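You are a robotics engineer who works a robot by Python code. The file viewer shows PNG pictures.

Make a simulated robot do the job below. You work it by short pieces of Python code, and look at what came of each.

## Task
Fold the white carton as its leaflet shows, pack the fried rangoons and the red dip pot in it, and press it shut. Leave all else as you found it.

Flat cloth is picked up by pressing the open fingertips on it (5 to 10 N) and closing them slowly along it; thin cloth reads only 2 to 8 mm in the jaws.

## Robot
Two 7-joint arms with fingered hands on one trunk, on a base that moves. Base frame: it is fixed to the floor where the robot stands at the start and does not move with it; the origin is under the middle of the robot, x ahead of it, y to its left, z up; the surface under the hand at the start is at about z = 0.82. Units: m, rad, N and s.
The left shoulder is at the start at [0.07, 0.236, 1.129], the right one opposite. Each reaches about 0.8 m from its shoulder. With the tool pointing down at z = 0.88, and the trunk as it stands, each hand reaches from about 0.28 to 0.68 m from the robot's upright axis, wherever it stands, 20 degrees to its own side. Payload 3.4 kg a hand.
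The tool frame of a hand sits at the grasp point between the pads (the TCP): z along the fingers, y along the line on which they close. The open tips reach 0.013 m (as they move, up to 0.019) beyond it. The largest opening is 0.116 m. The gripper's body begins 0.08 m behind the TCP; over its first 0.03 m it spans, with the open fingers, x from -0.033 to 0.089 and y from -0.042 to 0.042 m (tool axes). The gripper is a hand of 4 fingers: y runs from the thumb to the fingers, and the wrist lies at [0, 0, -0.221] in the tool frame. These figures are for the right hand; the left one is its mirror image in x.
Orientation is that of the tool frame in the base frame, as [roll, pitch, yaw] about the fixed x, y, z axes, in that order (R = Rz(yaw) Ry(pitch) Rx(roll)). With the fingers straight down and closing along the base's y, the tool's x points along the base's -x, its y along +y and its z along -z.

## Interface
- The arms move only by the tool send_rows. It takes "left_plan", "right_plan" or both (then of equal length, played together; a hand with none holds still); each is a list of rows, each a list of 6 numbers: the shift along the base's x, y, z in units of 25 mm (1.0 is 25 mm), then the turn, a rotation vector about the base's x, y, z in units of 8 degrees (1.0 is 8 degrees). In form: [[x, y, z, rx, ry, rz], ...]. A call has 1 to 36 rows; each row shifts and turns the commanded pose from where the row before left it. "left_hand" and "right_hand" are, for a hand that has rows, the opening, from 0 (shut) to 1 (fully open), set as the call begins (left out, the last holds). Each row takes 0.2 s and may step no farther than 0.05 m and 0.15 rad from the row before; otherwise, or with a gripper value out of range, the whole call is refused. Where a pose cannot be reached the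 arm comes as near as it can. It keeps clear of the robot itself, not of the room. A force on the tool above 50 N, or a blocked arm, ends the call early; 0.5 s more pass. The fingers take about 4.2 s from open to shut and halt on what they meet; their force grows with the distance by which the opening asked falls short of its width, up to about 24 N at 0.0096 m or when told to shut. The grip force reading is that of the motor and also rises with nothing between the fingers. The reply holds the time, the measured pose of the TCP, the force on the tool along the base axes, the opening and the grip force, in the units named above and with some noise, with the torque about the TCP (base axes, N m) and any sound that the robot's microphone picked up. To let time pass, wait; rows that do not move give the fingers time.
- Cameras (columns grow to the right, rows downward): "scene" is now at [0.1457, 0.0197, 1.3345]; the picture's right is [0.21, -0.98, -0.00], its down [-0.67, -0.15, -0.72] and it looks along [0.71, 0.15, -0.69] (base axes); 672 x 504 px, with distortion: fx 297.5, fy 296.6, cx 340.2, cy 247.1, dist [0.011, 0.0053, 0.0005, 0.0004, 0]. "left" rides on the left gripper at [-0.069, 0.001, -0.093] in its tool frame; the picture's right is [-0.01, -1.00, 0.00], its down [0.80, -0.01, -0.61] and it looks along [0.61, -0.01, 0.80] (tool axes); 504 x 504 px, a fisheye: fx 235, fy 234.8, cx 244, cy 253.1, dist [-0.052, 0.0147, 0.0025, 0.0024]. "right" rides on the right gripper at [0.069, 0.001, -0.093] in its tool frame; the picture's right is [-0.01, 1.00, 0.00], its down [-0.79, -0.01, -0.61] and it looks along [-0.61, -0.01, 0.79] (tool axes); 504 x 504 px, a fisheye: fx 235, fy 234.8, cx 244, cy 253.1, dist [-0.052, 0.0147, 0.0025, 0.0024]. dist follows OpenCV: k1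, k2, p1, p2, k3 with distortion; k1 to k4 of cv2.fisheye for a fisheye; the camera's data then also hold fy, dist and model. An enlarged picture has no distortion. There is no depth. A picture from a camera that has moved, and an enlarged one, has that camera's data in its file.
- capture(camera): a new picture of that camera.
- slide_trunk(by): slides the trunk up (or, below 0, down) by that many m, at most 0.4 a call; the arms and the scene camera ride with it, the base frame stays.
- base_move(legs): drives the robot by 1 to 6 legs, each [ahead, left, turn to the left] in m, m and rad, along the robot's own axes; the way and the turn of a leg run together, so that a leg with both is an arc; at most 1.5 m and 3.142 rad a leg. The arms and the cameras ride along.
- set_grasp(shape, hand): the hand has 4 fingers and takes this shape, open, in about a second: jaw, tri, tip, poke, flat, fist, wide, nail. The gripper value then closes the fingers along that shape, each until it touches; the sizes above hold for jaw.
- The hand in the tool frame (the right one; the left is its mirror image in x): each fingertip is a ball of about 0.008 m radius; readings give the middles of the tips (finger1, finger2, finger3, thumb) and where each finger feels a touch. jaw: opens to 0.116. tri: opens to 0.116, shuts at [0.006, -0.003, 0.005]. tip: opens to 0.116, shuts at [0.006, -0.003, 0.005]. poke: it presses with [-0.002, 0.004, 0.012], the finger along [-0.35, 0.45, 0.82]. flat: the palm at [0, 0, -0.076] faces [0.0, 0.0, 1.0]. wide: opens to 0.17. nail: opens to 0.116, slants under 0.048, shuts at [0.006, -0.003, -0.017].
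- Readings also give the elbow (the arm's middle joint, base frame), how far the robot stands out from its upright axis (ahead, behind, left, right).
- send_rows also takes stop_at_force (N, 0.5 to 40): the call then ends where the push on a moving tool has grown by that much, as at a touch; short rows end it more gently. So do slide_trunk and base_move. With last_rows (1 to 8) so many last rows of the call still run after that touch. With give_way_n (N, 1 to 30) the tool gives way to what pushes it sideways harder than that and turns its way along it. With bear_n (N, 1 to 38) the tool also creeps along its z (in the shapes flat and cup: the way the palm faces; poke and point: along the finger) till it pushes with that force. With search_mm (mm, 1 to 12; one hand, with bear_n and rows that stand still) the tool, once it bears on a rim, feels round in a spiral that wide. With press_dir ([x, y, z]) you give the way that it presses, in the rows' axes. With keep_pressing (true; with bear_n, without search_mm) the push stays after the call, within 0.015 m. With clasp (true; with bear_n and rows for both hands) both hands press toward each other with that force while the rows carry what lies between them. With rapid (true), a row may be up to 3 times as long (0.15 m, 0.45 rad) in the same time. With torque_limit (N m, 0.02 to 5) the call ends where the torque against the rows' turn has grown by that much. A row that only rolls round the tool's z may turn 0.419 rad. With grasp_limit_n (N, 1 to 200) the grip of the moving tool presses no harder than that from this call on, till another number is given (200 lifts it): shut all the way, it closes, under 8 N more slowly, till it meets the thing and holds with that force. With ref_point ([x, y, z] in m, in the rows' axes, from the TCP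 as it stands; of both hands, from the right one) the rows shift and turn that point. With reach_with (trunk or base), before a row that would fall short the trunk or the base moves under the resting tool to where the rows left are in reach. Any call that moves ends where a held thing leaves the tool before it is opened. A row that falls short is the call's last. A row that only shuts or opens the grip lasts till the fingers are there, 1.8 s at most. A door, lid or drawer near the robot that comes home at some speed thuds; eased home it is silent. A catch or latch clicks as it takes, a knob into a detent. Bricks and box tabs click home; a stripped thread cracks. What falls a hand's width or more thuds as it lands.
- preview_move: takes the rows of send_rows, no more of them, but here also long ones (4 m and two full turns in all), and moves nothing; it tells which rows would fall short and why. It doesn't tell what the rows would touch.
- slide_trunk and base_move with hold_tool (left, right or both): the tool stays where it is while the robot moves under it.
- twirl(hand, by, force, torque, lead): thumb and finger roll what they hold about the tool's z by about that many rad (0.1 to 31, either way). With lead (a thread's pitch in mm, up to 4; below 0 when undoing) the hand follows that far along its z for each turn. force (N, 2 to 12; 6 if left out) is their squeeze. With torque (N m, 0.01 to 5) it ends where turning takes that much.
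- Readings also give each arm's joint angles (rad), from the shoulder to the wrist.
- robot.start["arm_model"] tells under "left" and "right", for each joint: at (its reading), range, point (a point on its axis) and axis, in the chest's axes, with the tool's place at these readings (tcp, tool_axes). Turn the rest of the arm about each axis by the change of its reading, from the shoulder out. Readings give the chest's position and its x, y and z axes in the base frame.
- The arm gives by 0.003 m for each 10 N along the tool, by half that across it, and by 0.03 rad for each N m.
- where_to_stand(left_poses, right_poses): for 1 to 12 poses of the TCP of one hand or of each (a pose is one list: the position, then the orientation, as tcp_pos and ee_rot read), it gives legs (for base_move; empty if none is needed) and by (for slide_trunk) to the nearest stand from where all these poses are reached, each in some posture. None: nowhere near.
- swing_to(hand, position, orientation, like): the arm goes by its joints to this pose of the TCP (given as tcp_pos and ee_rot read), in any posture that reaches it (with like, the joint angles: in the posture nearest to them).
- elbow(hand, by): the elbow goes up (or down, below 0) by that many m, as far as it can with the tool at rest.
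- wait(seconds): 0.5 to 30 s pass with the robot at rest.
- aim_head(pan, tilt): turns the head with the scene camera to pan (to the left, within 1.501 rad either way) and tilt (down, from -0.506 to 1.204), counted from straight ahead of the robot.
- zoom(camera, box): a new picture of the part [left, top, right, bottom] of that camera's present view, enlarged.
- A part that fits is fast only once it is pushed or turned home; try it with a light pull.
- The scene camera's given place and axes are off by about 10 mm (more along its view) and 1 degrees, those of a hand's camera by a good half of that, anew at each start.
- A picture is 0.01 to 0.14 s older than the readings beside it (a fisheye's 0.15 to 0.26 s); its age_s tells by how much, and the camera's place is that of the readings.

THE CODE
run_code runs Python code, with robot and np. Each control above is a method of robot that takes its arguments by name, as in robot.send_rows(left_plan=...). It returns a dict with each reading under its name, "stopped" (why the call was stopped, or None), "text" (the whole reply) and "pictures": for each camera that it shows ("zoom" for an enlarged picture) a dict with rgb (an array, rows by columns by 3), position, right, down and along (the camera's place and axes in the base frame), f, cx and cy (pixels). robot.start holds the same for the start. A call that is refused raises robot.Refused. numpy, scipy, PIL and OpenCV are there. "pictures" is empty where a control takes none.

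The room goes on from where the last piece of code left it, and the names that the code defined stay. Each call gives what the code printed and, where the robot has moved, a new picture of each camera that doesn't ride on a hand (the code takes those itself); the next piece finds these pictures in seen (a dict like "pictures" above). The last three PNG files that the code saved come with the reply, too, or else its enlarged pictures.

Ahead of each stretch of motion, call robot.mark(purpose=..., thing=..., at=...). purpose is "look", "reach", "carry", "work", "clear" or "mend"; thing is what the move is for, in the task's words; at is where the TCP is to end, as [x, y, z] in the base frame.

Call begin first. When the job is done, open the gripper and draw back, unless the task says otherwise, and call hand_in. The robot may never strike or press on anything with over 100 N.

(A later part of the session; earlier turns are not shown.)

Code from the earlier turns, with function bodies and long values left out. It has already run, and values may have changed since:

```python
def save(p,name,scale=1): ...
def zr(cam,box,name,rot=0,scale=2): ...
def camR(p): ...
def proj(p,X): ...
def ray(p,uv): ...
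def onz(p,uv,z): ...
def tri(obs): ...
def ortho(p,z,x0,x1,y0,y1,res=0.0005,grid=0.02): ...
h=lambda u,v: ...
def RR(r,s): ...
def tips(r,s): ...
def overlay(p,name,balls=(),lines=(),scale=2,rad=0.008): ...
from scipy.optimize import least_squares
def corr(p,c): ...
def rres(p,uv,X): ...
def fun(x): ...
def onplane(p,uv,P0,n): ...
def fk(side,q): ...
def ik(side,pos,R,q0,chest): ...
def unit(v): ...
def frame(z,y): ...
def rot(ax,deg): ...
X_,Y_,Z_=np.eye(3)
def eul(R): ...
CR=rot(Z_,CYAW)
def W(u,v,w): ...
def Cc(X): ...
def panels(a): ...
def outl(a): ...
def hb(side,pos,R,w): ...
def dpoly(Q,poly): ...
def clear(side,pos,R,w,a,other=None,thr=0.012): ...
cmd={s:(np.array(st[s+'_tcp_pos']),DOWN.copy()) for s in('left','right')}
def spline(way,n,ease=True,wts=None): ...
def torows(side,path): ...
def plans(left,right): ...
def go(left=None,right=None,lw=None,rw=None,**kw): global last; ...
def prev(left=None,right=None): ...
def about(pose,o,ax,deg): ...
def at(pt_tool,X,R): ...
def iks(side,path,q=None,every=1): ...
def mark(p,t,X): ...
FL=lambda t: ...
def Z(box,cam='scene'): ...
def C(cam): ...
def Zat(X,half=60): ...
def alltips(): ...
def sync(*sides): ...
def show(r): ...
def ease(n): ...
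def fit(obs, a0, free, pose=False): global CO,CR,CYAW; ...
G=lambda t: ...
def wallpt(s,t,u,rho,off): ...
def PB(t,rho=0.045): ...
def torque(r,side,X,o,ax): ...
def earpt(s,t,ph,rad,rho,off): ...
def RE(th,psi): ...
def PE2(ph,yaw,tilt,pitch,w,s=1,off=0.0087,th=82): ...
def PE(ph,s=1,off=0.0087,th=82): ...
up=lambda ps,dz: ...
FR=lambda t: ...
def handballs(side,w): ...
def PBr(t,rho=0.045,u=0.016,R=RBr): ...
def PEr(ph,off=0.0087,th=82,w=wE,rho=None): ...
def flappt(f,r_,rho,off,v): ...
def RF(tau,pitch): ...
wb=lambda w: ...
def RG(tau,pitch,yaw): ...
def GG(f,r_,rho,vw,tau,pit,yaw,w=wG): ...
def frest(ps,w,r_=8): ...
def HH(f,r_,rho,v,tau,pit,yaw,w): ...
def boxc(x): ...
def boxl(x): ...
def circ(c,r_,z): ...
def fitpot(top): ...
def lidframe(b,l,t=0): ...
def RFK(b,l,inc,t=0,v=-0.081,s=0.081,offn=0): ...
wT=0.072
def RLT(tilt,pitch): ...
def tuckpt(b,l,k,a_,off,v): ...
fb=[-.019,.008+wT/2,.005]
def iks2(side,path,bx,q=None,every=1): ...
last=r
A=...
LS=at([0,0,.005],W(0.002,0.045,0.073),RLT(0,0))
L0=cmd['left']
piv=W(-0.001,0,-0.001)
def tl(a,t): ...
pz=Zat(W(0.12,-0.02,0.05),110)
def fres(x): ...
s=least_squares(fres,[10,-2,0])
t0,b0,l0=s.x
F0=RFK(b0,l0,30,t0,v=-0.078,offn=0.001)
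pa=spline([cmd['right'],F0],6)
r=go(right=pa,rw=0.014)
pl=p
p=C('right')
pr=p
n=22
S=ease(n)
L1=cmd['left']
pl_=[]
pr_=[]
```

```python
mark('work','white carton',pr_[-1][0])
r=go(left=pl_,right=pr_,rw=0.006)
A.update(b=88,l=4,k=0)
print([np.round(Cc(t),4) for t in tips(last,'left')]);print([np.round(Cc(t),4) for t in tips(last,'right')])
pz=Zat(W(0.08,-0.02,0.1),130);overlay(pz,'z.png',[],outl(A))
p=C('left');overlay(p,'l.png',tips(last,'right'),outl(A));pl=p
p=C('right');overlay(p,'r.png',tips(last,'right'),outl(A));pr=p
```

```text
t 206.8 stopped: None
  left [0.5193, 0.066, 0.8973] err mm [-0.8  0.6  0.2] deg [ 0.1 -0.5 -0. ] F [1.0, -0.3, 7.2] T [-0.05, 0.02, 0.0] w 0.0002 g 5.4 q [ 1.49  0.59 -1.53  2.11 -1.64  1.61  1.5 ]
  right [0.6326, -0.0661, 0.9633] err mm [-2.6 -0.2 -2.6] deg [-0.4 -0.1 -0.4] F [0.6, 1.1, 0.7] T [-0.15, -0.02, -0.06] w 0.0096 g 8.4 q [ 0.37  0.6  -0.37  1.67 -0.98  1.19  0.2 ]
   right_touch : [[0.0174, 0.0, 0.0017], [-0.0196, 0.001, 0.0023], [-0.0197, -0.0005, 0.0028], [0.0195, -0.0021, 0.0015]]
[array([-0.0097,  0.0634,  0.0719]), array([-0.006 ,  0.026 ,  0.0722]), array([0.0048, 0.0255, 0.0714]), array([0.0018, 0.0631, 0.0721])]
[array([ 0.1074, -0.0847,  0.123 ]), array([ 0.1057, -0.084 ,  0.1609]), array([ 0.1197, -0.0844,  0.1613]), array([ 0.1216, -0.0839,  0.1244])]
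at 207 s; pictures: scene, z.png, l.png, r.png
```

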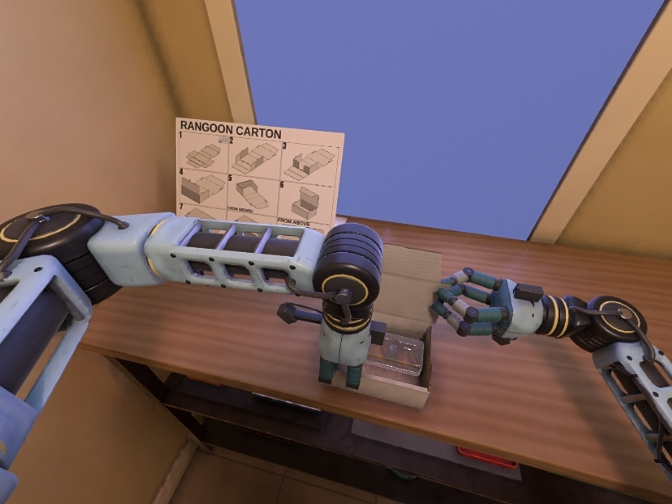

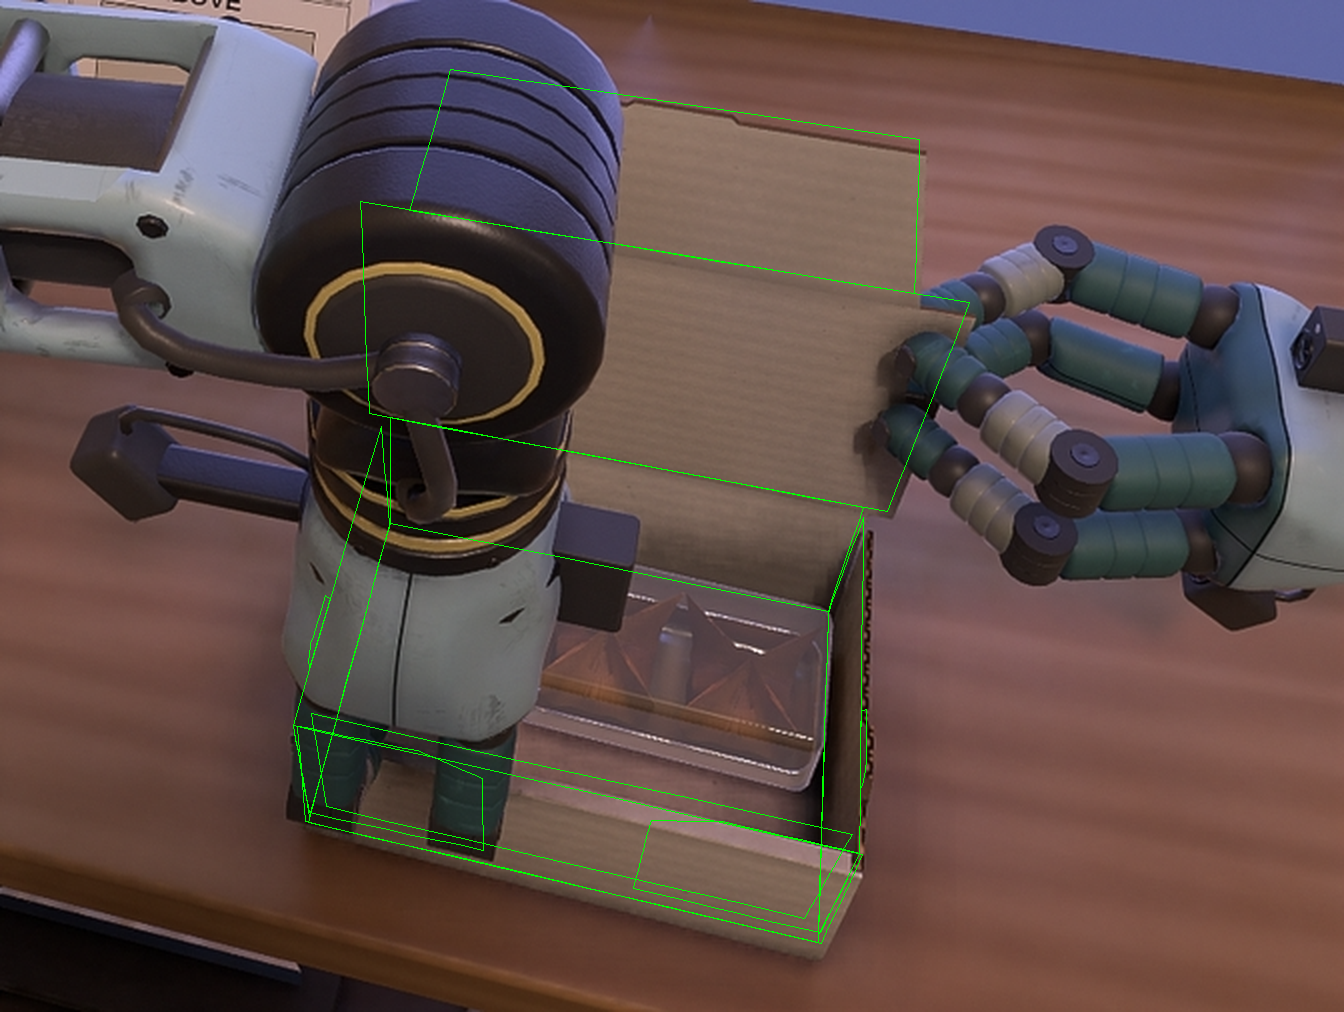

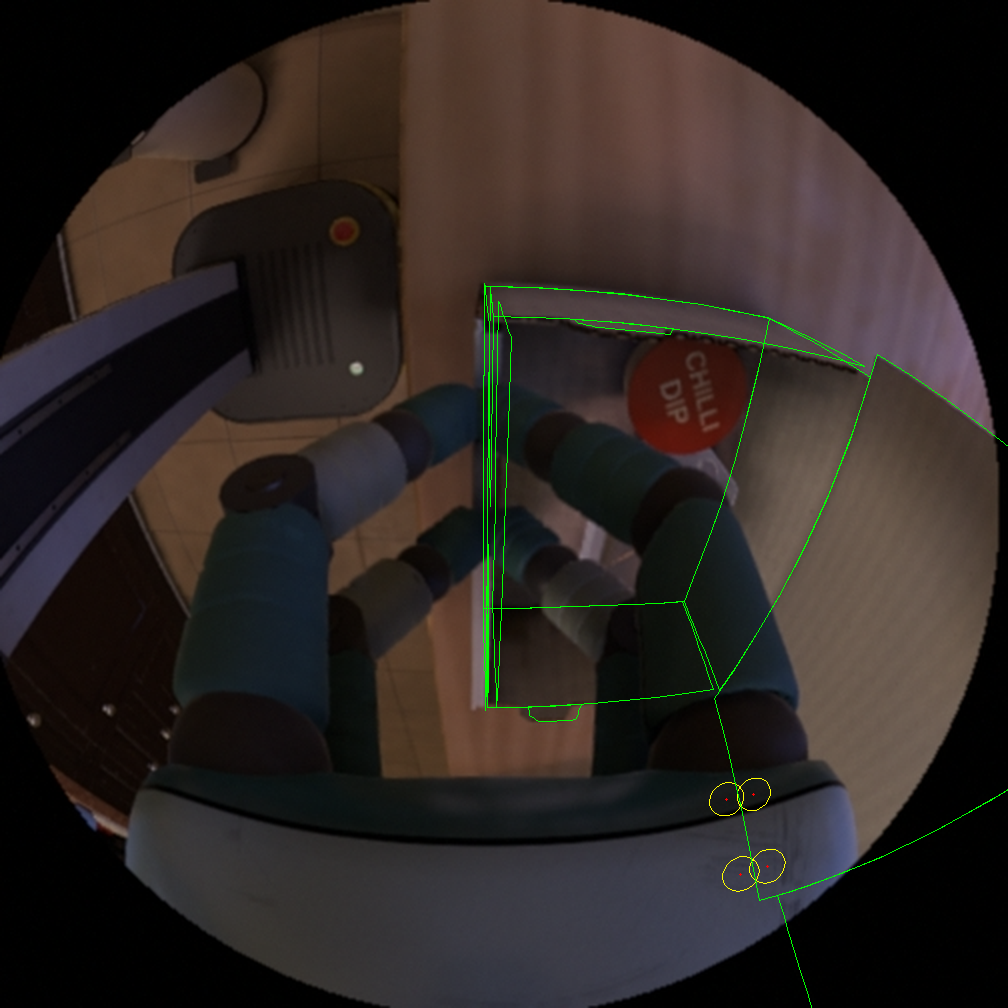

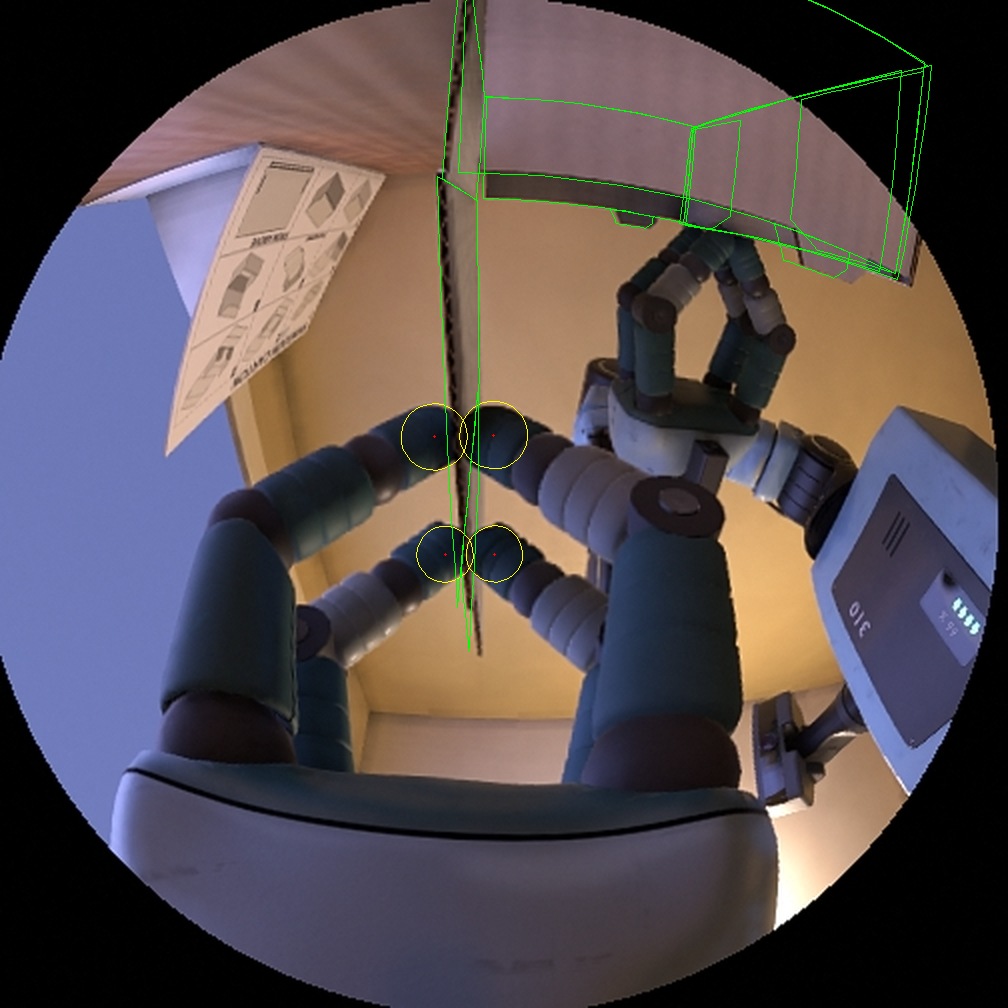

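```python
A=fit([(pz,(975,319),'l',3),(pz,(893,517),'l',0),(pz,(927,152),'k',3),(pz,(871,532),'wR',2),(pz,(861,876),'f',3),(pz,(822,957),'f',0),(pl,(866,372),'wL',2),(pl,(876,357),'l',1),(pl,(478,320),'f',2),(pl,(473,709),'f',3),(pl,(484,286),'f',1),(pr,(442,175),'l',0),(pr,(481,656),'k',3),(pr,(487,173),'wR',2),(pr,(485,197),'wL',2),(pr,(910,286),'f',3)],A,['wL','wR','b','l','k','f'],pose=True)
T=np.array([Cc(t) for t in tips(last,'right')]);print(T.mean(0))
def Hpt(b): return W(.1175+.064*np.cos(np.radians(b)),0,.064*np.sin(np.radians(b)))
R0=cmd['right'];eR=R0[0]-np.array(last['right_tcp_pos']);tot0=A['b']+A['l'];b00=A['b']
def RL(l,b=89.5):
    p=about((R0[0]-eR,R0[1]),Hpt(b00),CR@Y_,-(90+l-tot0))
    f=min(1,max(0,(90+l-tot0)/15))
    return (p[0]+f*(Hpt(b)-Hpt(b00))+eR*(1-f),p[1])
RT=RLT(38,0)
aT=0.043
Tpre=at(fb,tuckpt(90,45,0,aT,.022,0.045),RT)
n=24
ls=np.interp(np.arange(1,n+1),[0,5,11,20,24],[tot0-90,17,24,45,45])
pr_=[RL(l) for l in ls]
L1=cmd['left']
w1=(W(0.0,0.085,0.11),RLT(15,0));w2=(W(0.02,0.118,0.165),RLT(30,0));w3=(W(0.055,0.10,0.21),RT)
pl_=[L1]*5+spline([L1,w1,w2,w3,Tpre],n-5)
for i,(a,b,l) in enumerate(zip(pl_,pr_,ls)):
    w=min(wT,max(0,(i-4)*0.0055))
    print(i,round(l),np.round(Cc(a[0]),3),clear('left',*a,w,dict(A,b=90,l=l,k=0),hb('right',*b,0.0),0.02),clear('right',*b,0.0,dict(A,b=90,l=l,k=0)))
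iks('left',pl_,every=4);prev(pl_,pr_)
for k in range(0,116,15):
    a=at(fb,tuckpt(90,45,k,aT,.0087,0.045),RT);print(k,np.round(Cc(a[0]),3),clear('left',*a,wT,dict(A,b=90,l=45,k=k),hb('right',*RL(45),0.0),0.02),clear('right',*RL(45),0.0,dict(A,b=90,l=45,k=k)))
```

```text
{'wL': 87.0, 'wR': 89.1, 'eL': 90.0, 'eR': 90.0, 'f': 89.5, 'r': 180.0, 'b': 85.5, 'l': 8.5, 'k': -2.0} [0.5175 0.0215 0.821 ] -1.74 res [0.6 0.2 0.5 0.7 0.2 0.8 2.  1.5 0.8 0.6 1.6 0.7 0.5 1.4 0.6 0.5]
[ 0.118  -0.0821  0.1424]
0 7 [0.001 0.044 0.076] {'wL': 16, 'tL': 17, 'eL': 1, 'f': 0, 'r': -1, 'hand': 104} {'l': -9, 'k': 5}
1 9 [0.001 0.044 0.076] {'wL': 16, 'tL': 17, 'eL': 1, 'f': 0, 'r': -1, 'hand': 101} {'l': -8, 'k': 5}
2 12 [0.001 0.044 0.076] {'wL': 16, 'tL': 17, 'eL': 1, 'f': 0, 'r': -1, 'hand': 98} {'l': -6, 'k': 6}
3 14 [0.001 0.044 0.076] {'wL': 16, 'tL': 17, 'eL': 1, 'f': 0, 'r': -1, 'hand': 96} {'l': -5, 'k': 7}
4 17 [0.001 0.044 0.076] {'wL': 16, 'tL': 17, 'eL': 1, 'f': 0, 'r': -1, 'hand': 93} {'l': -4, 'k': 7}
5 18 [0.001 0.05  0.08 ] {'wL': 12, 'tL': 12, 'eL': 6, 'f': 5, 'r': 4, 'hand': 101} {'l': -3, 'k': 7}
6 19 [0.001 0.058 0.085] {'wL': 10, 'tL': 8, 'eL': 11, 'f': 11, 'r': 9, 'hand': 108} {'l': -3, 'k': 8}
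7 20 [0.001 0.067 0.092] {'wL': 13, 'tL': 7, 'eL': 18, 'f': 17, 'r': 15, 'k': 17, 'hand': 116} {'l': -3, 'k': 8}
8 22 [0.    0.076 0.1  ] {'tL': 14, 'k': 15, 'hand': 125} {'l': -3, 'k': 8}
9 23 [0.    0.084 0.109] {'l': 16, 'k': 16, 'hand': 136} {'l': -3, 'k': 8}
10 24 [0.001 0.094 0.12 ] {'l': 8, 'k': 11, 'hand': 146} {'l': -3, 'k': 8}
11 26 [0.005 0.104 0.133] {'l': 8, 'k': 15, 'hand': 152} {'l': -3, 'k': 8}
12 29 [0.011 0.112 0.147] {'l': 9, 'k': 19, 'hand': 158} {'l': -3, 'k': 8}
13 31 [0.018 0.118 0.161] {'l': 4, 'k': 16, 'hand': 163} {'l': -3, 'k': 8}
14 33 [0.026 0.117 0.175] {'l': 15, 'hand': 164} {'l': -3, 'k': 8}
15 36 [0.037 0.113 0.191] {'hand': 165} {'l': -3, 'k': 8}
16 38 [0.048 0.107 0.204] {'k': 19, 'hand': 166} {'l': -3, 'k': 8}
17 40 [0.055 0.1   0.21 ] {'hand': 165} {'l': -3, 'k': 8}
18 43 [0.058 0.092 0.21 ] {'hand': 160} {'l': -3, 'k': 8}
19 45 [0.062 0.08  0.21 ] {'hand': 150} {'l': -3, 'k': 8}
20 45 [0.064 0.068 0.209] {'k': 17, 'hand': 138} {'l': -3, 'k': 8}
21 45 [0.066 0.055 0.208] {'k': 14, 'hand': 127} {'l': -3, 'k': 8}
22 45 [0.067 0.043 0.207] {'k': 14, 'hand': 116} {'l': -3, 'k': 8}
23 45 [0.067 0.033 0.205] {'k': 13, 'hand': 108} {'l': -3, 'k': 8}
0 0.0001 [ 1.49  0.58 -1.53  2.09 -1.63  1.61  1.49] elbow [0.47 0.36 1.11]
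4 0.0001 [ 1.49  0.58 -1.53  2.09 -1.63  1.61  1.49] elbow [0.47 0.36 1.11]
8 0.0 [ 1.45  0.87 -1.42  2.22 -1.55  1.48  1.32] elbow [0.43 0.43 1.11]
12 0.0 [ 1.42  1.16 -1.28  2.22 -1.3   1.35  1.03] elbow [0.36 0.48 1.12]
16 0.0 [ 1.44  1.12 -1.19  2.04 -1.11  1.34  0.89] elbow [0.37 0.47 1.12]
20 0.0 [ 1.46  0.99 -1.21  1.98 -1.14  1.3   0.95] elbow [0.4  0.45 1.12]
23 0.0002 [ 1.47  0.89 -1.24  1.96 -1.19  1.26  1.03] elbow [0.42 0.43 1.12]
every row is in reach
left fingertips at the last pose, as now bent (base frame): [[0.578, 0.065, 1.008], [0.581, 0.036, 1.032], [0.592, 0.035, 1.031], [0.589, 0.066, 1.008]]
right fingertips at the last pose, as now bent (base frame): [[0.584, -0.062, 0.921], [0.557, -0.061, 0.948], [0.567, -0.061, 0.958], [0.594, -0.062, 0.931]]
0 [0.058 0.033 0.196] {'k': 0, 'hand': 105} {'l': -3, 'k': 8}
15 [0.049 0.033 0.188] {'k': 0, 'hand': 100} {'l': -3, 'k': 8}
30 [0.043 0.033 0.179] {'k': 0, 'hand': 94} {'l': -3, 'k': 8}
45 [0.039 0.033 0.168] {'k': 0, 'hand': 88} {'l': -3, 'k': 8}
60 [0.038 0.033 0.156] {'k': 0, 'hand': 85} {'l': -3, 'k': 8}
75 [0.04  0.033 0.145] {'l': 14, 'k': 0, 'hand': 83} {'l': -3, 'k': 8}
90 [0.045 0.033 0.135] {'l': 10, 'k': 0, 'hand': 83} {'l': -3, 'k': 7}
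105 [0.053 0.033 0.126] {'l': 9, 'k': 0, 'hand': 82} {'l': -3, 'k': 5}
at 207 s; pictures: scene
```

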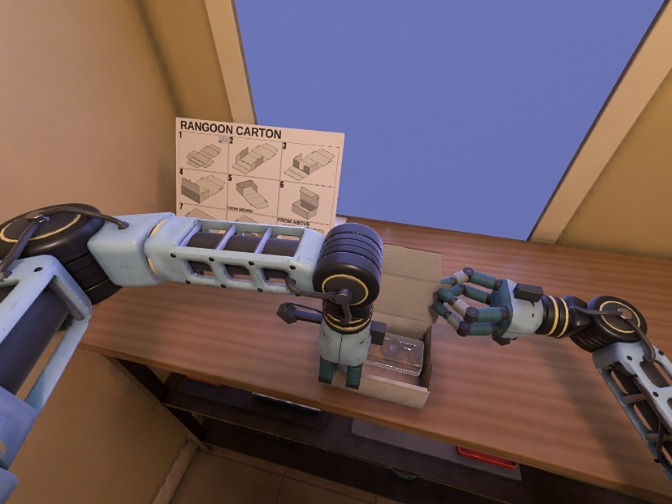

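```python
w1=(W(-0.004,0.082,0.112),RLT(15,0));w2=(W(0.008,0.13,0.165),RLT(30,0));w3=(W(0.052,0.105,0.21),RT)
pl_=spline([L1,w1,w2,w3,Tpre],n-5)
mn=[min(clear('left',*a,min(wT,(i+1)*0.0055),dict(A,b=90,l=l,k=0),None,0.1).values()) for i,(a,l) in enumerate(zip(pl_,ls[5:]))];print(mn)
assert min(mn[2:])>=7
mark('work','white carton',pr_[-1][0])
r=go(right=pr_[:5],rw=0)
assert not r['stopped'] and np.linalg.norm(r['right_force'])<10
r=go(left=pl_,right=pr_[5:],lw=wT)
A.update(b=89.5,l=45.5,k=0)
def look(X=None,half=110):
    global pz,pl,pr
    pz=Zat(W(0.05,0.0,0.09) if X is None else X,half);overlay(pz,'z.png',[],outl(A))
    pl=C('left');overlay(pl,'l.png',[],outl(A))
    pr=C('right');overlay(pr,'r.png',[],outl(A))
    print('L',[np.round(Cc(t),4) for t in tips(last,'left')]);print('R',[np.round(Cc(t),4) for t in tips(last,'right')])
look()
```

```text
[4, 9, 12, 17, 18, 13, 19, 22, 20, 23, 39, 27, 23, 23, 26, 18, 14, 14, 13]
t 208.4 stopped: None
  left [0.5193, 0.0661, 0.8973] err mm [-0.8  0.7  0.2] deg [-0.  -0.1  0.3] F [1.3, -0.5, 6.6] T [-0.01, -0.07, -0.03] w 0.0002 g 5.1 q [ 1.49  0.59 -1.53  2.1  -1.63  1.61  1.5 ]
  right [0.6104, -0.0655, 0.9615] err mm [-1.1 -0.1  0.8] deg [-0.2 -0.6 -0.5] F [-0.1, 1.7, 4.9] T [0.0, -0.04, -0.05] w 0.0095 g 23.6 q [ 0.26  0.61 -0.32  1.77 -1.01  1.18 -0.02]
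   right_touch : [[0.0184, 0.0003, 0.0018], [-0.0192, 0.0017, 0.0014], [-0.0187, -0.0012, 0.002], [0.0179, -0.0015, 0.0012]]
t 212.7 stopped: None
  left [0.5862, 0.054, 1.0211] err mm [ 0.6  1.4 -5. ] deg [0.1 0.1 0. ] F [0.0, -0.4, -0.9] T [0.02, -0.01, 0.01] w 0.0714 g 0.0 q [ 1.47  0.9  -1.24  1.97 -1.2   1.25  1.03]
  right [0.5751, -0.064, 0.9397] err mm [-2.7  0.4 -1.3] deg [ 0.1 -0.5 -0.5] F [-1.4, -0.6, 2.6] T [-0.01, -0.06, -0.06] w 0.0094 g 23.4 q [ 0.09  0.58 -0.24  1.87 -1.07  1.19 -0.52]
   right_touch : [[0.0184, -0.0007, 0.001], [-0.0193, 0.0014, 0.0014], [-0.0183, -0.0012, 0.0019], [0.0188, -0.0011, 0.0021]]
L [array([0.0231, 0.0461, 0.1848]), array([0.0234, 0.0165, 0.2082]), array([0.1117, 0.0158, 0.2074]), array([0.1122, 0.0466, 0.1855])]
R [array([ 0.0703, -0.0829,  0.1017]), array([ 0.0427, -0.0821,  0.1281]), array([ 0.0519, -0.0816,  0.1371]), array([ 0.0776, -0.0824,  0.1101])]
at 213 s; pictures: scene, z.png, l.png, r.png
```

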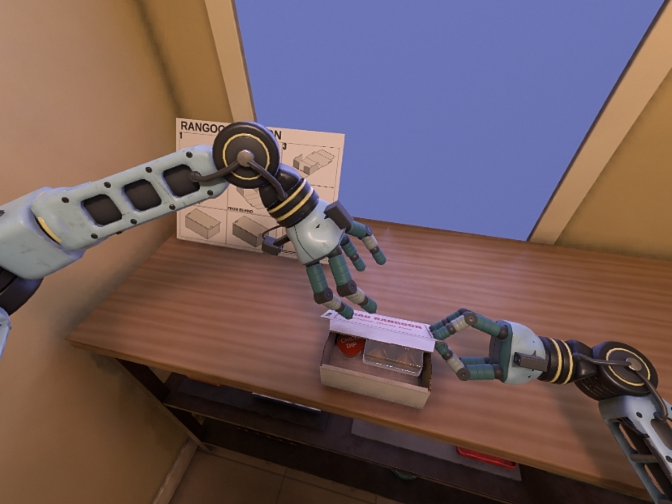

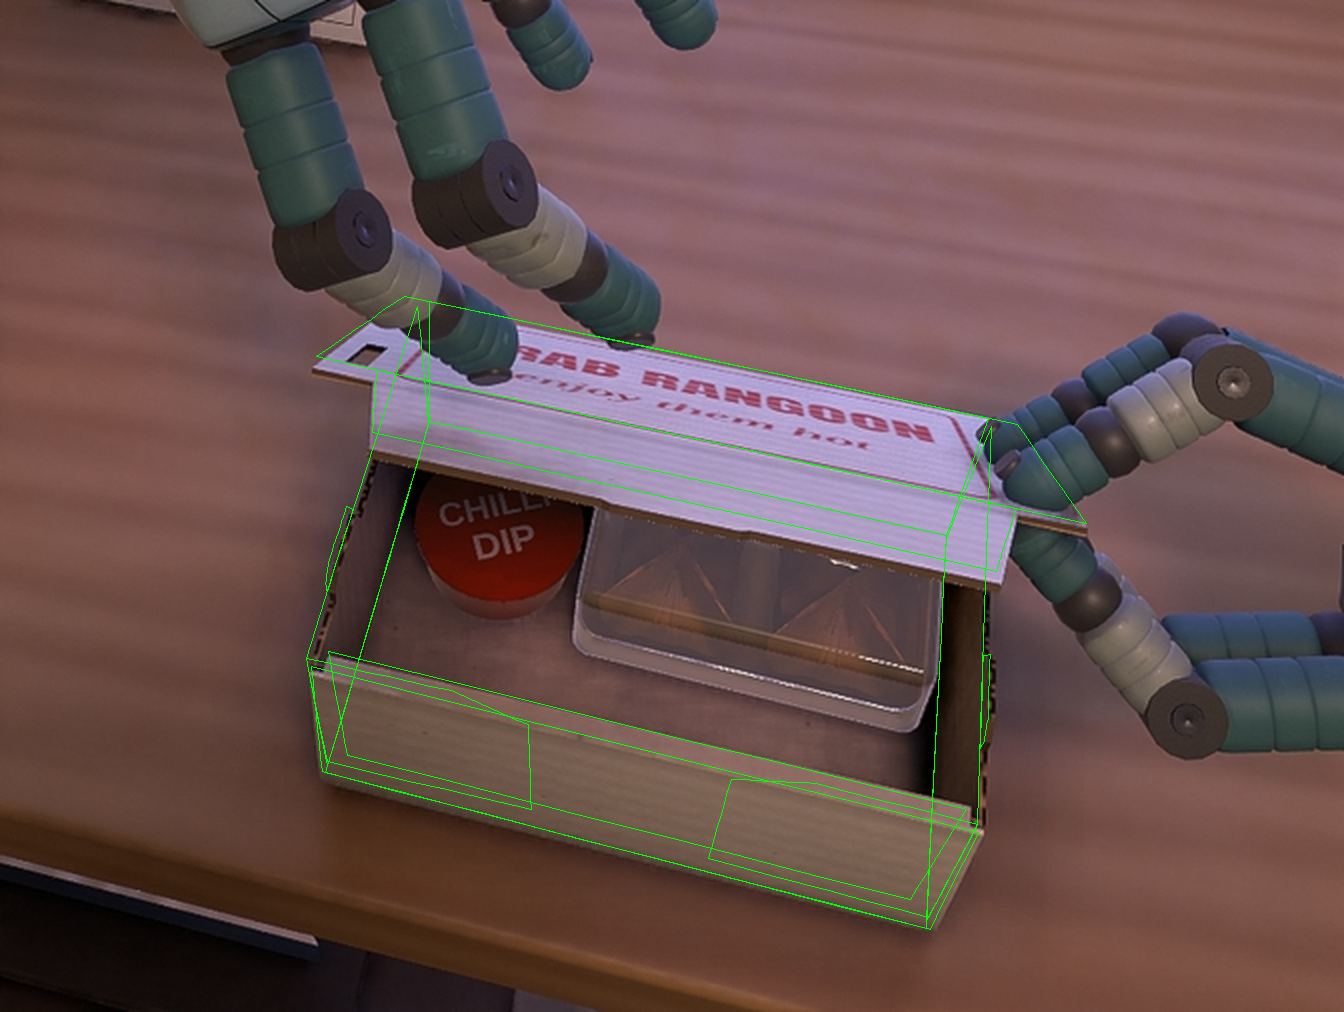

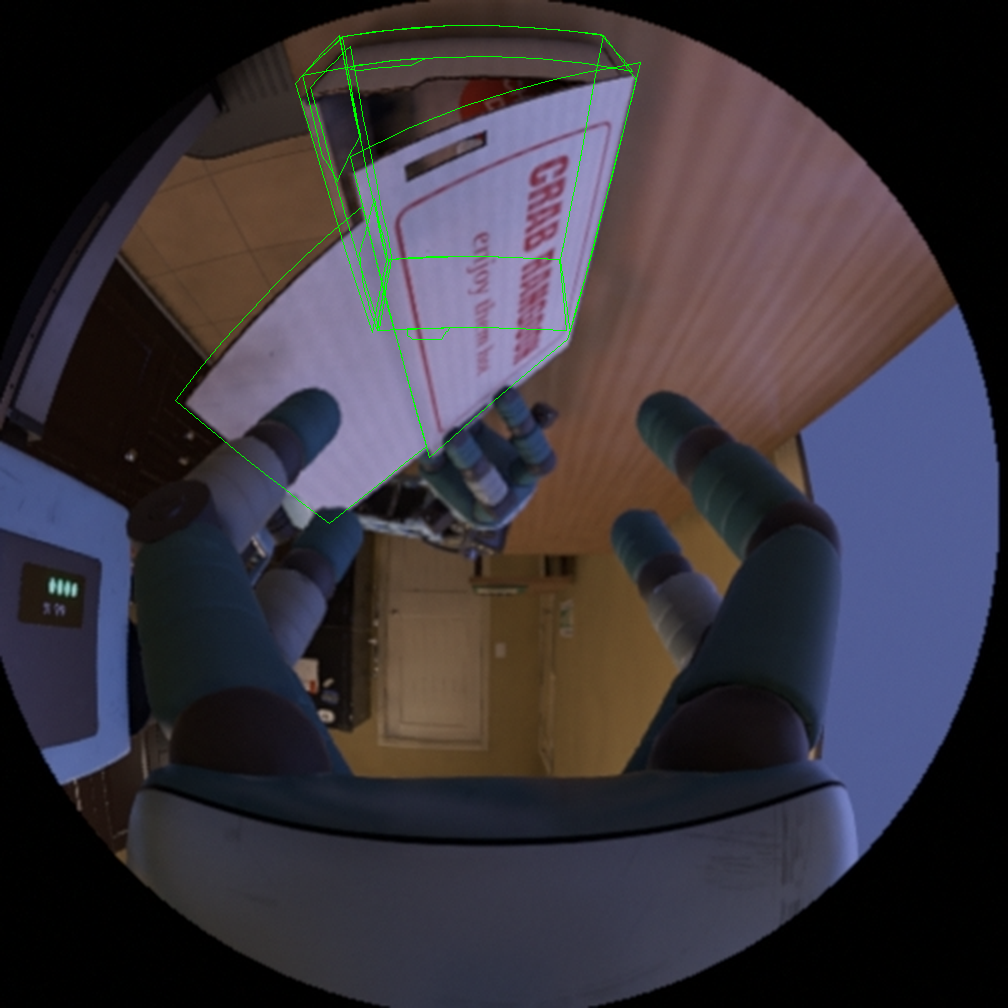

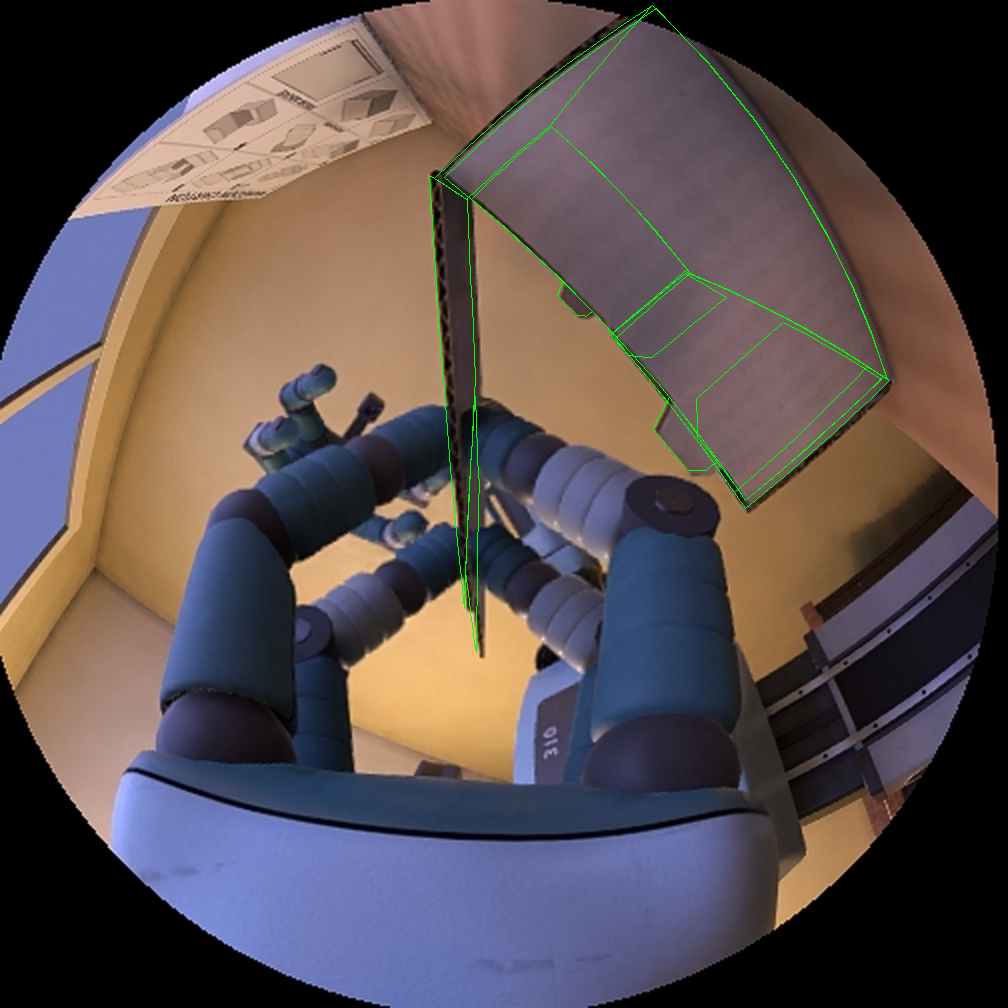

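```python
A.update(b=89.5,l=47)
pa=[at(fb,tuckpt(89.5,47,-8+118*s,aT,.0087,0.045),RT) for s in ease(15)]
mark('work','white carton',pa[-1][0])
r=go(left=pa)
A.update(k=110);look()
```

```text
t 216.0 stopped: None
  left [0.5738, 0.0514, 0.9415] err mm [-0.  -1.5 -0.6] deg [0.1 0.2 0.1] F [-0.6, -0.2, 1.2] T [-0.01, 0.05, -0.01] w 0.0714 g 0.1 q [ 1.31  0.94 -1.33  2.05 -1.34  1.1   0.98]
  right [0.5757, -0.0649, 0.9385] err mm [-2.1 -0.5 -2.5] deg [ 0.1 -0.5 -0.5] F [0.8, 0.8, 2.6] T [0.02, -0.14, 0.02] w 0.0091 g 24.1 q [ 0.1   0.58 -0.24  1.87 -1.07  1.19 -0.53]
   left_touch : [[-0.0198, 0.0379, 0.0059], None, None, None]
   right_touch : [[0.0185, 0.0004, 0.0011], [-0.0196, 0.0016, 0.0023], [-0.0189, -0.0006, 0.0026], [0.0193, -0.0026, 0.0019]]
L [array([0.0099, 0.0439, 0.106 ]), array([0.0111, 0.0135, 0.1287]), array([0.0994, 0.0129, 0.1277]), array([0.0998, 0.0436, 0.1058])]
R [array([ 0.0709, -0.0838,  0.1005]), array([ 0.0433, -0.0829,  0.1269]), array([ 0.0513, -0.0831,  0.1351]), array([ 0.0782, -0.0833,  0.1089])]
at 216 s; pictures: scene, z.png, l.png, r.png
```

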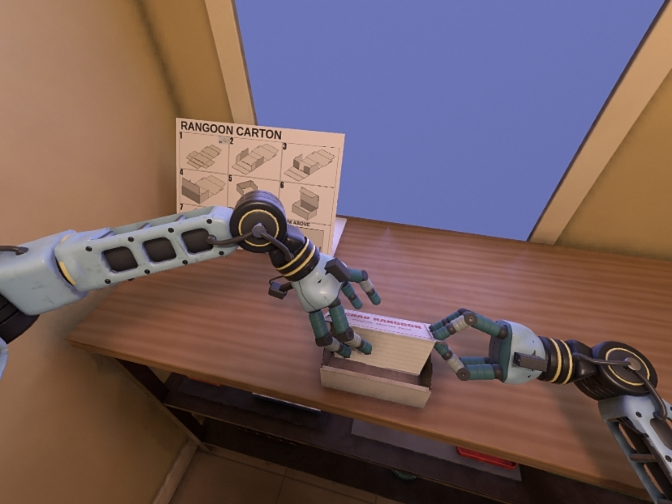

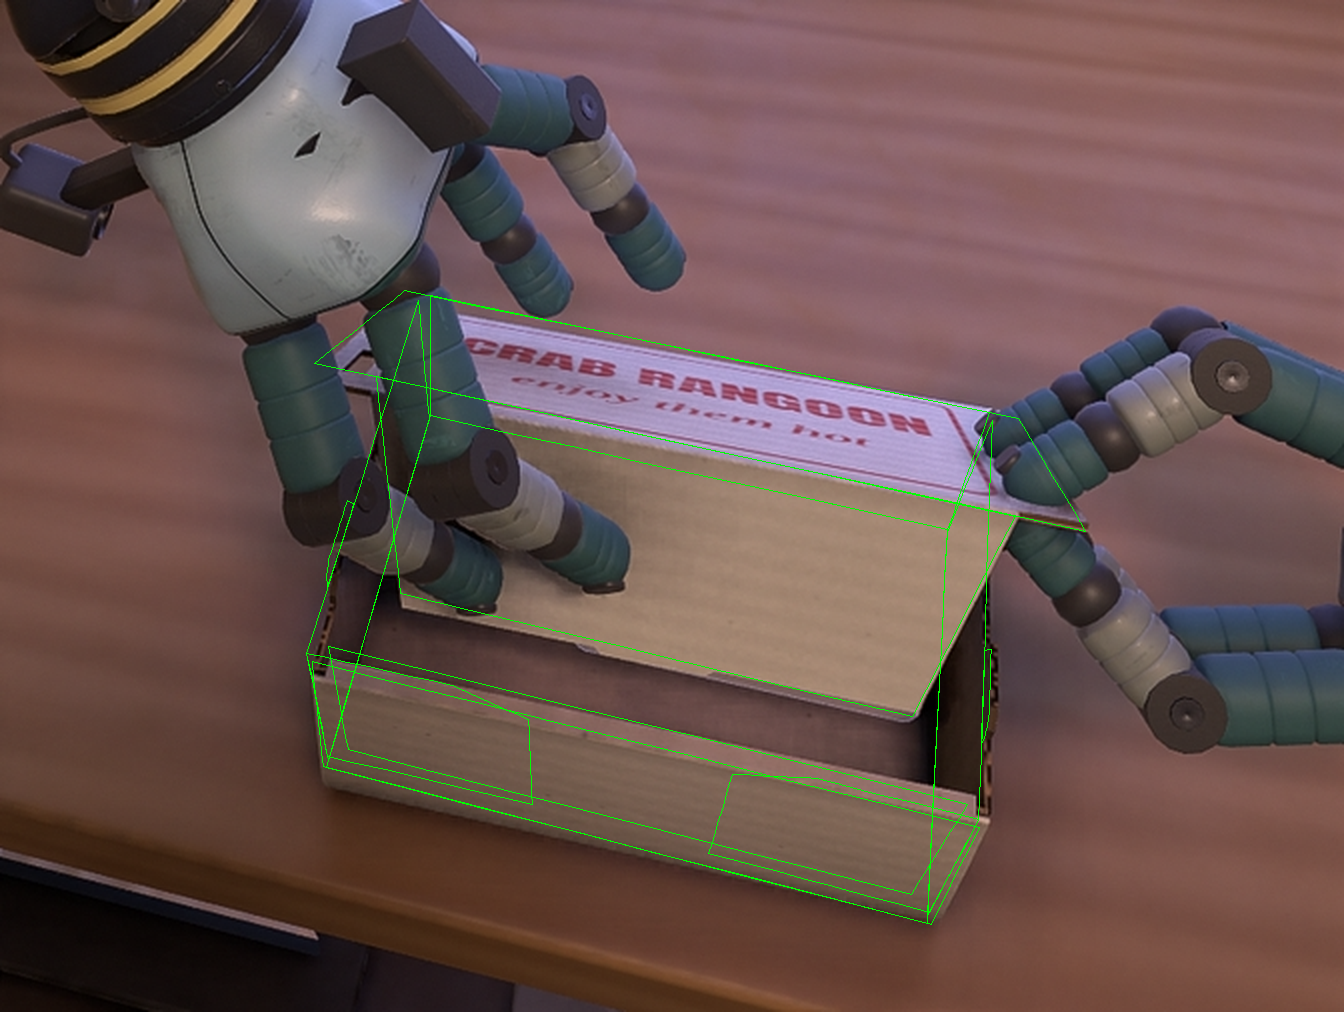

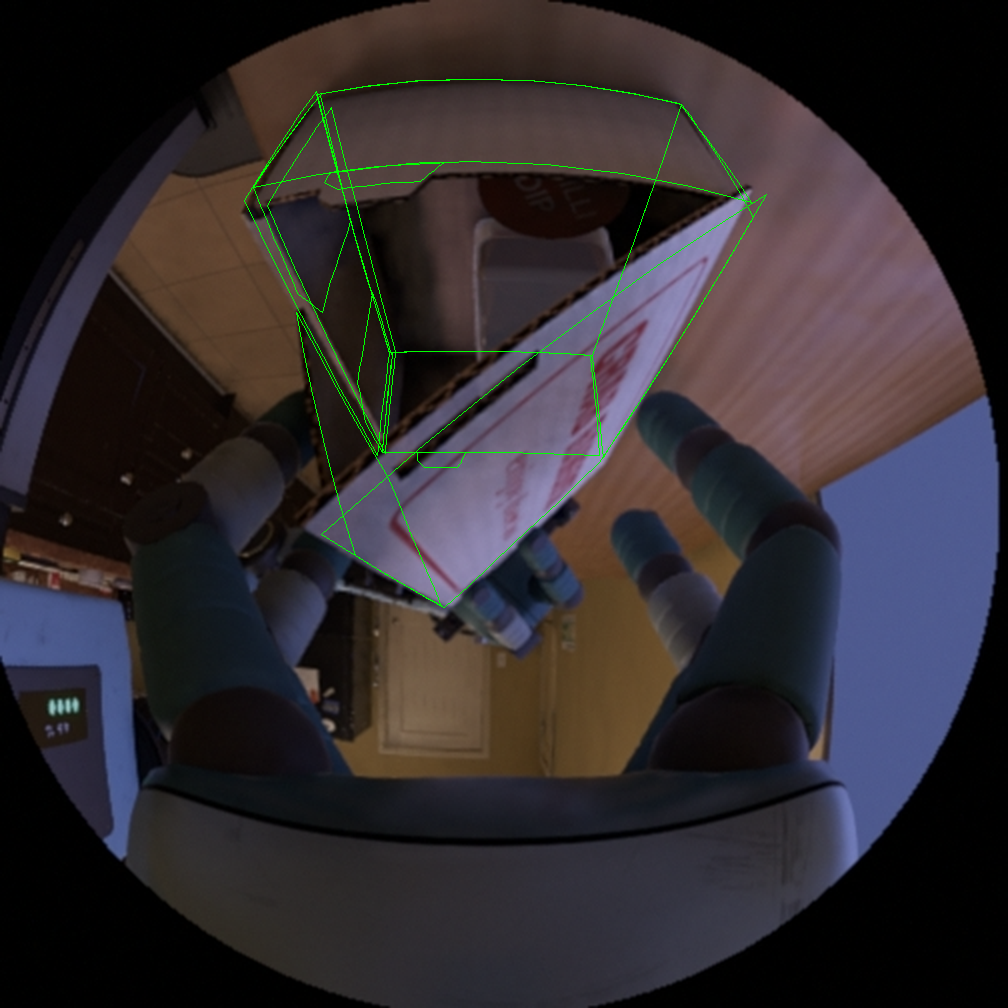

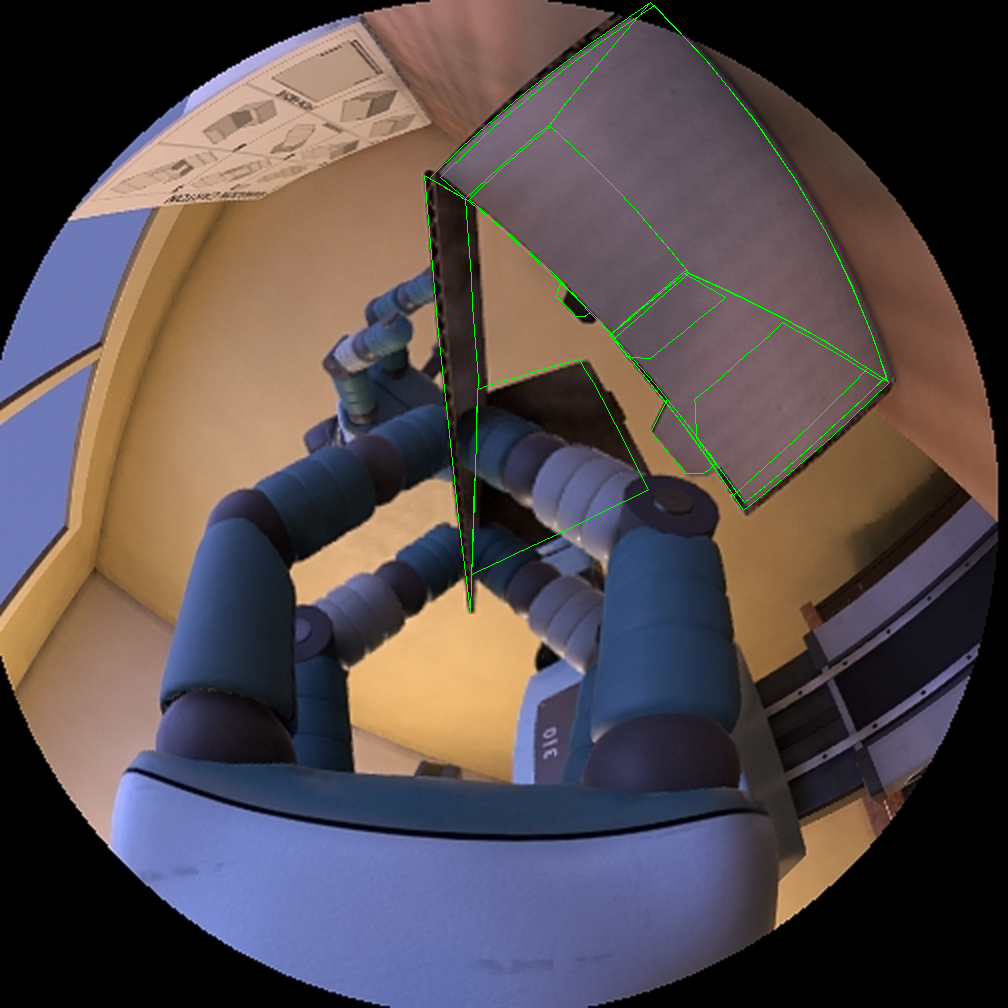

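```python
A=fit([(pz,(1088,527),'l',3),(pz,(403,607),'k',2),(pz,(915,715),'k',3),(pz,(989,820),'f',3),(pz,(313,679),'f',2),(pz,(935,918),'f',0),(pz,(324,784),'f',1),(pl,(300,521),'l',2),(pl,(751,187),'l',1),(pl,(302,308),'k',2),(pl,(244,213),'f',2),(pl,(315,97),'f',1),(pr,(429,172),'l',0),(pr,(472,610),'l',3),(pr,(588,361),'k',2),(pr,(748,510),'f',3),(pr,(892,382),'f',0)],A,['b','l','k','f'],pose=True)
print('tuck corners',Cc(tri([(pz,h(403,607)),(pl,h(302,308)),(pr,h(588,361))])) if True else 0)
for l in (48,52,55,57,59,61,64):
    for k in (A['k'],113):
        print(l,round(k),np.round(Cc(tuckpt(A['b'],l,k,.063,0,0)),4),np.round(Cc(tuckpt(A['b'],l,k,aT,.0087,0.045)),4),end=' | ')
    print()
```

```text
{'wL': 87.0, 'wR': 89.1, 'eL': 90.0, 'eR': 90.0, 'f': 89.5, 'r': 180.0, 'b': 90.1, 'l': 47.3, 'k': 111.5} [0.5169 0.0194 0.821 ] -0.19 res [1.6 0.8 0.7 0.5 1.6 1.  1.8 1.4 0.9 2.1 2.  2.  1.7 0.5 2.2 1.3 0.4]
tuck corners [[ 0.0126  0.0629  0.0823]
 [-0.5157 -0.0193 -0.8193]]
48 112 [ 0.0118 -0.      0.0801] [0.0106 0.045  0.1019] | 48 113 [0.0133 0.     0.0796] [0.0116 0.045  0.1013] | 
52 112 [0.0109 0.     0.0727] [0.0082 0.045  0.0944] | 52 113 [ 0.0125 -0.      0.0723] [0.0092 0.045  0.0938] | 
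55 112 [0.0106 0.     0.0671] [0.0068 0.045  0.0886] | 55 113 [ 0.0122 -0.      0.0668] [0.0078 0.045  0.0881] | 
57 112 [ 0.0105 -0.      0.0634] [0.006  0.045  0.0847] | 57 113 [0.0121 0.     0.0631] [0.007  0.045  0.0843] | 
59 112 [0.0106 0.     0.0597] [0.0053 0.045  0.0808] | 59 113 [0.0122 0.     0.0594] [0.0064 0.045  0.0804] | 
61 112 [0.0108 0.     0.0559] [0.0048 0.045  0.0769] | 61 113 [0.0125 0.     0.0558] [0.0059 0.045  0.0766] | 
64 112 [0.0114 0.     0.0504] [0.0043 0.045  0.071 ] | 64 113 [ 0.013  -0.      0.0503] [0.0054 0.045  0.0707] |
at 216 s; pictures: none, as the robot has not moved
```

```python
Hh=Hpt(90);Lc=cmd['left'];Rc=cmd['right'];S=ease(8);d=12.5
pl_=[(lambda p:(p[0]+CR@np.array([0.001*min(1,2*s),0,0]),p[1]))(about(Lc,Hh,CR@Y_,-d*s)) for s in S]
pr_=[about(Rc,Hh,CR@Y_,-d*s) for s in S]
a_=dict(A,l=A['l']+d,k=113)
print(clear('left',*pl_[-1],wT,a_,hb('right',*pr_[-1],0)),clear('right',*pr_[-1],0,a_,None,0.03));prev(pl_,pr_)
mark('work','white carton',pr_[-1][0])
r=go(left=pl_,right=pr_)
A.update(l=A['l']+d,k=113);look()
```

```text
{'eL': 9, 'f': 11, 'r': 9, 'l': 10, 'k': -1, 'hand': 81} {'wR': 11, 'tR': 9, 'l': -5, 'k': 3}
every row is in reach
left fingertips at the last pose, as now bent (base frame): [[0.524, 0.067, 0.901], [0.519, 0.036, 0.923], [0.605, 0.034, 0.942], [0.611, 0.065, 0.92]]
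right fingertips at the last pose, as now bent (base frame): [[0.578, -0.063, 0.911], [0.546, -0.061, 0.931], [0.552, -0.061, 0.94], [0.584, -0.062, 0.921]]
t 218.3 stopped: None
  left [0.5643, 0.0532, 0.9262] err mm [ 0.4  0.2 -1.4] deg [-0.1  0.1  0.5] F [-1.7, 0.7, 0.1] T [0.04, 0.06, 0.02] w 0.0716 g 0.0 q [ 1.26  1.04 -1.36  2.24 -1.61  0.94  1.04]
  right [0.5649, -0.0652, 0.9261] err mm [-2.1 -0.8 -1.4] deg [ 0.4 -0.2 -0.7] F [0.3, 0.4, 2.4] T [-0.01, -0.12, -0.04] w 0.009 g 23.8 q [ 0.03  0.55 -0.21  1.88 -1.1   1.21 -0.77]
   left_touch : [[-0.0196, 0.0383, 0.007], None, None, None]
   right_touch : [[0.0181, 0.0009, 0.0006], [-0.0187, 0.0017, 0.0019], [-0.0185, -0.0015, 0.0022], [0.0194, -0.0023, 0.0021]]
L [array([0.0081, 0.0467, 0.0803]), array([0.0019, 0.0168, 0.1035]), array([0.0883, 0.0144, 0.1218]), array([0.094 , 0.0451, 0.1006])]
R [array([ 0.0617, -0.0839,  0.0906]), array([ 0.0292, -0.0822,  0.1106]), array([ 0.0353, -0.0827,  0.1203]), array([ 0.0675, -0.083 ,  0.1006])]
at 218 s; pictures: scene, z.png, l.png, r.png
```

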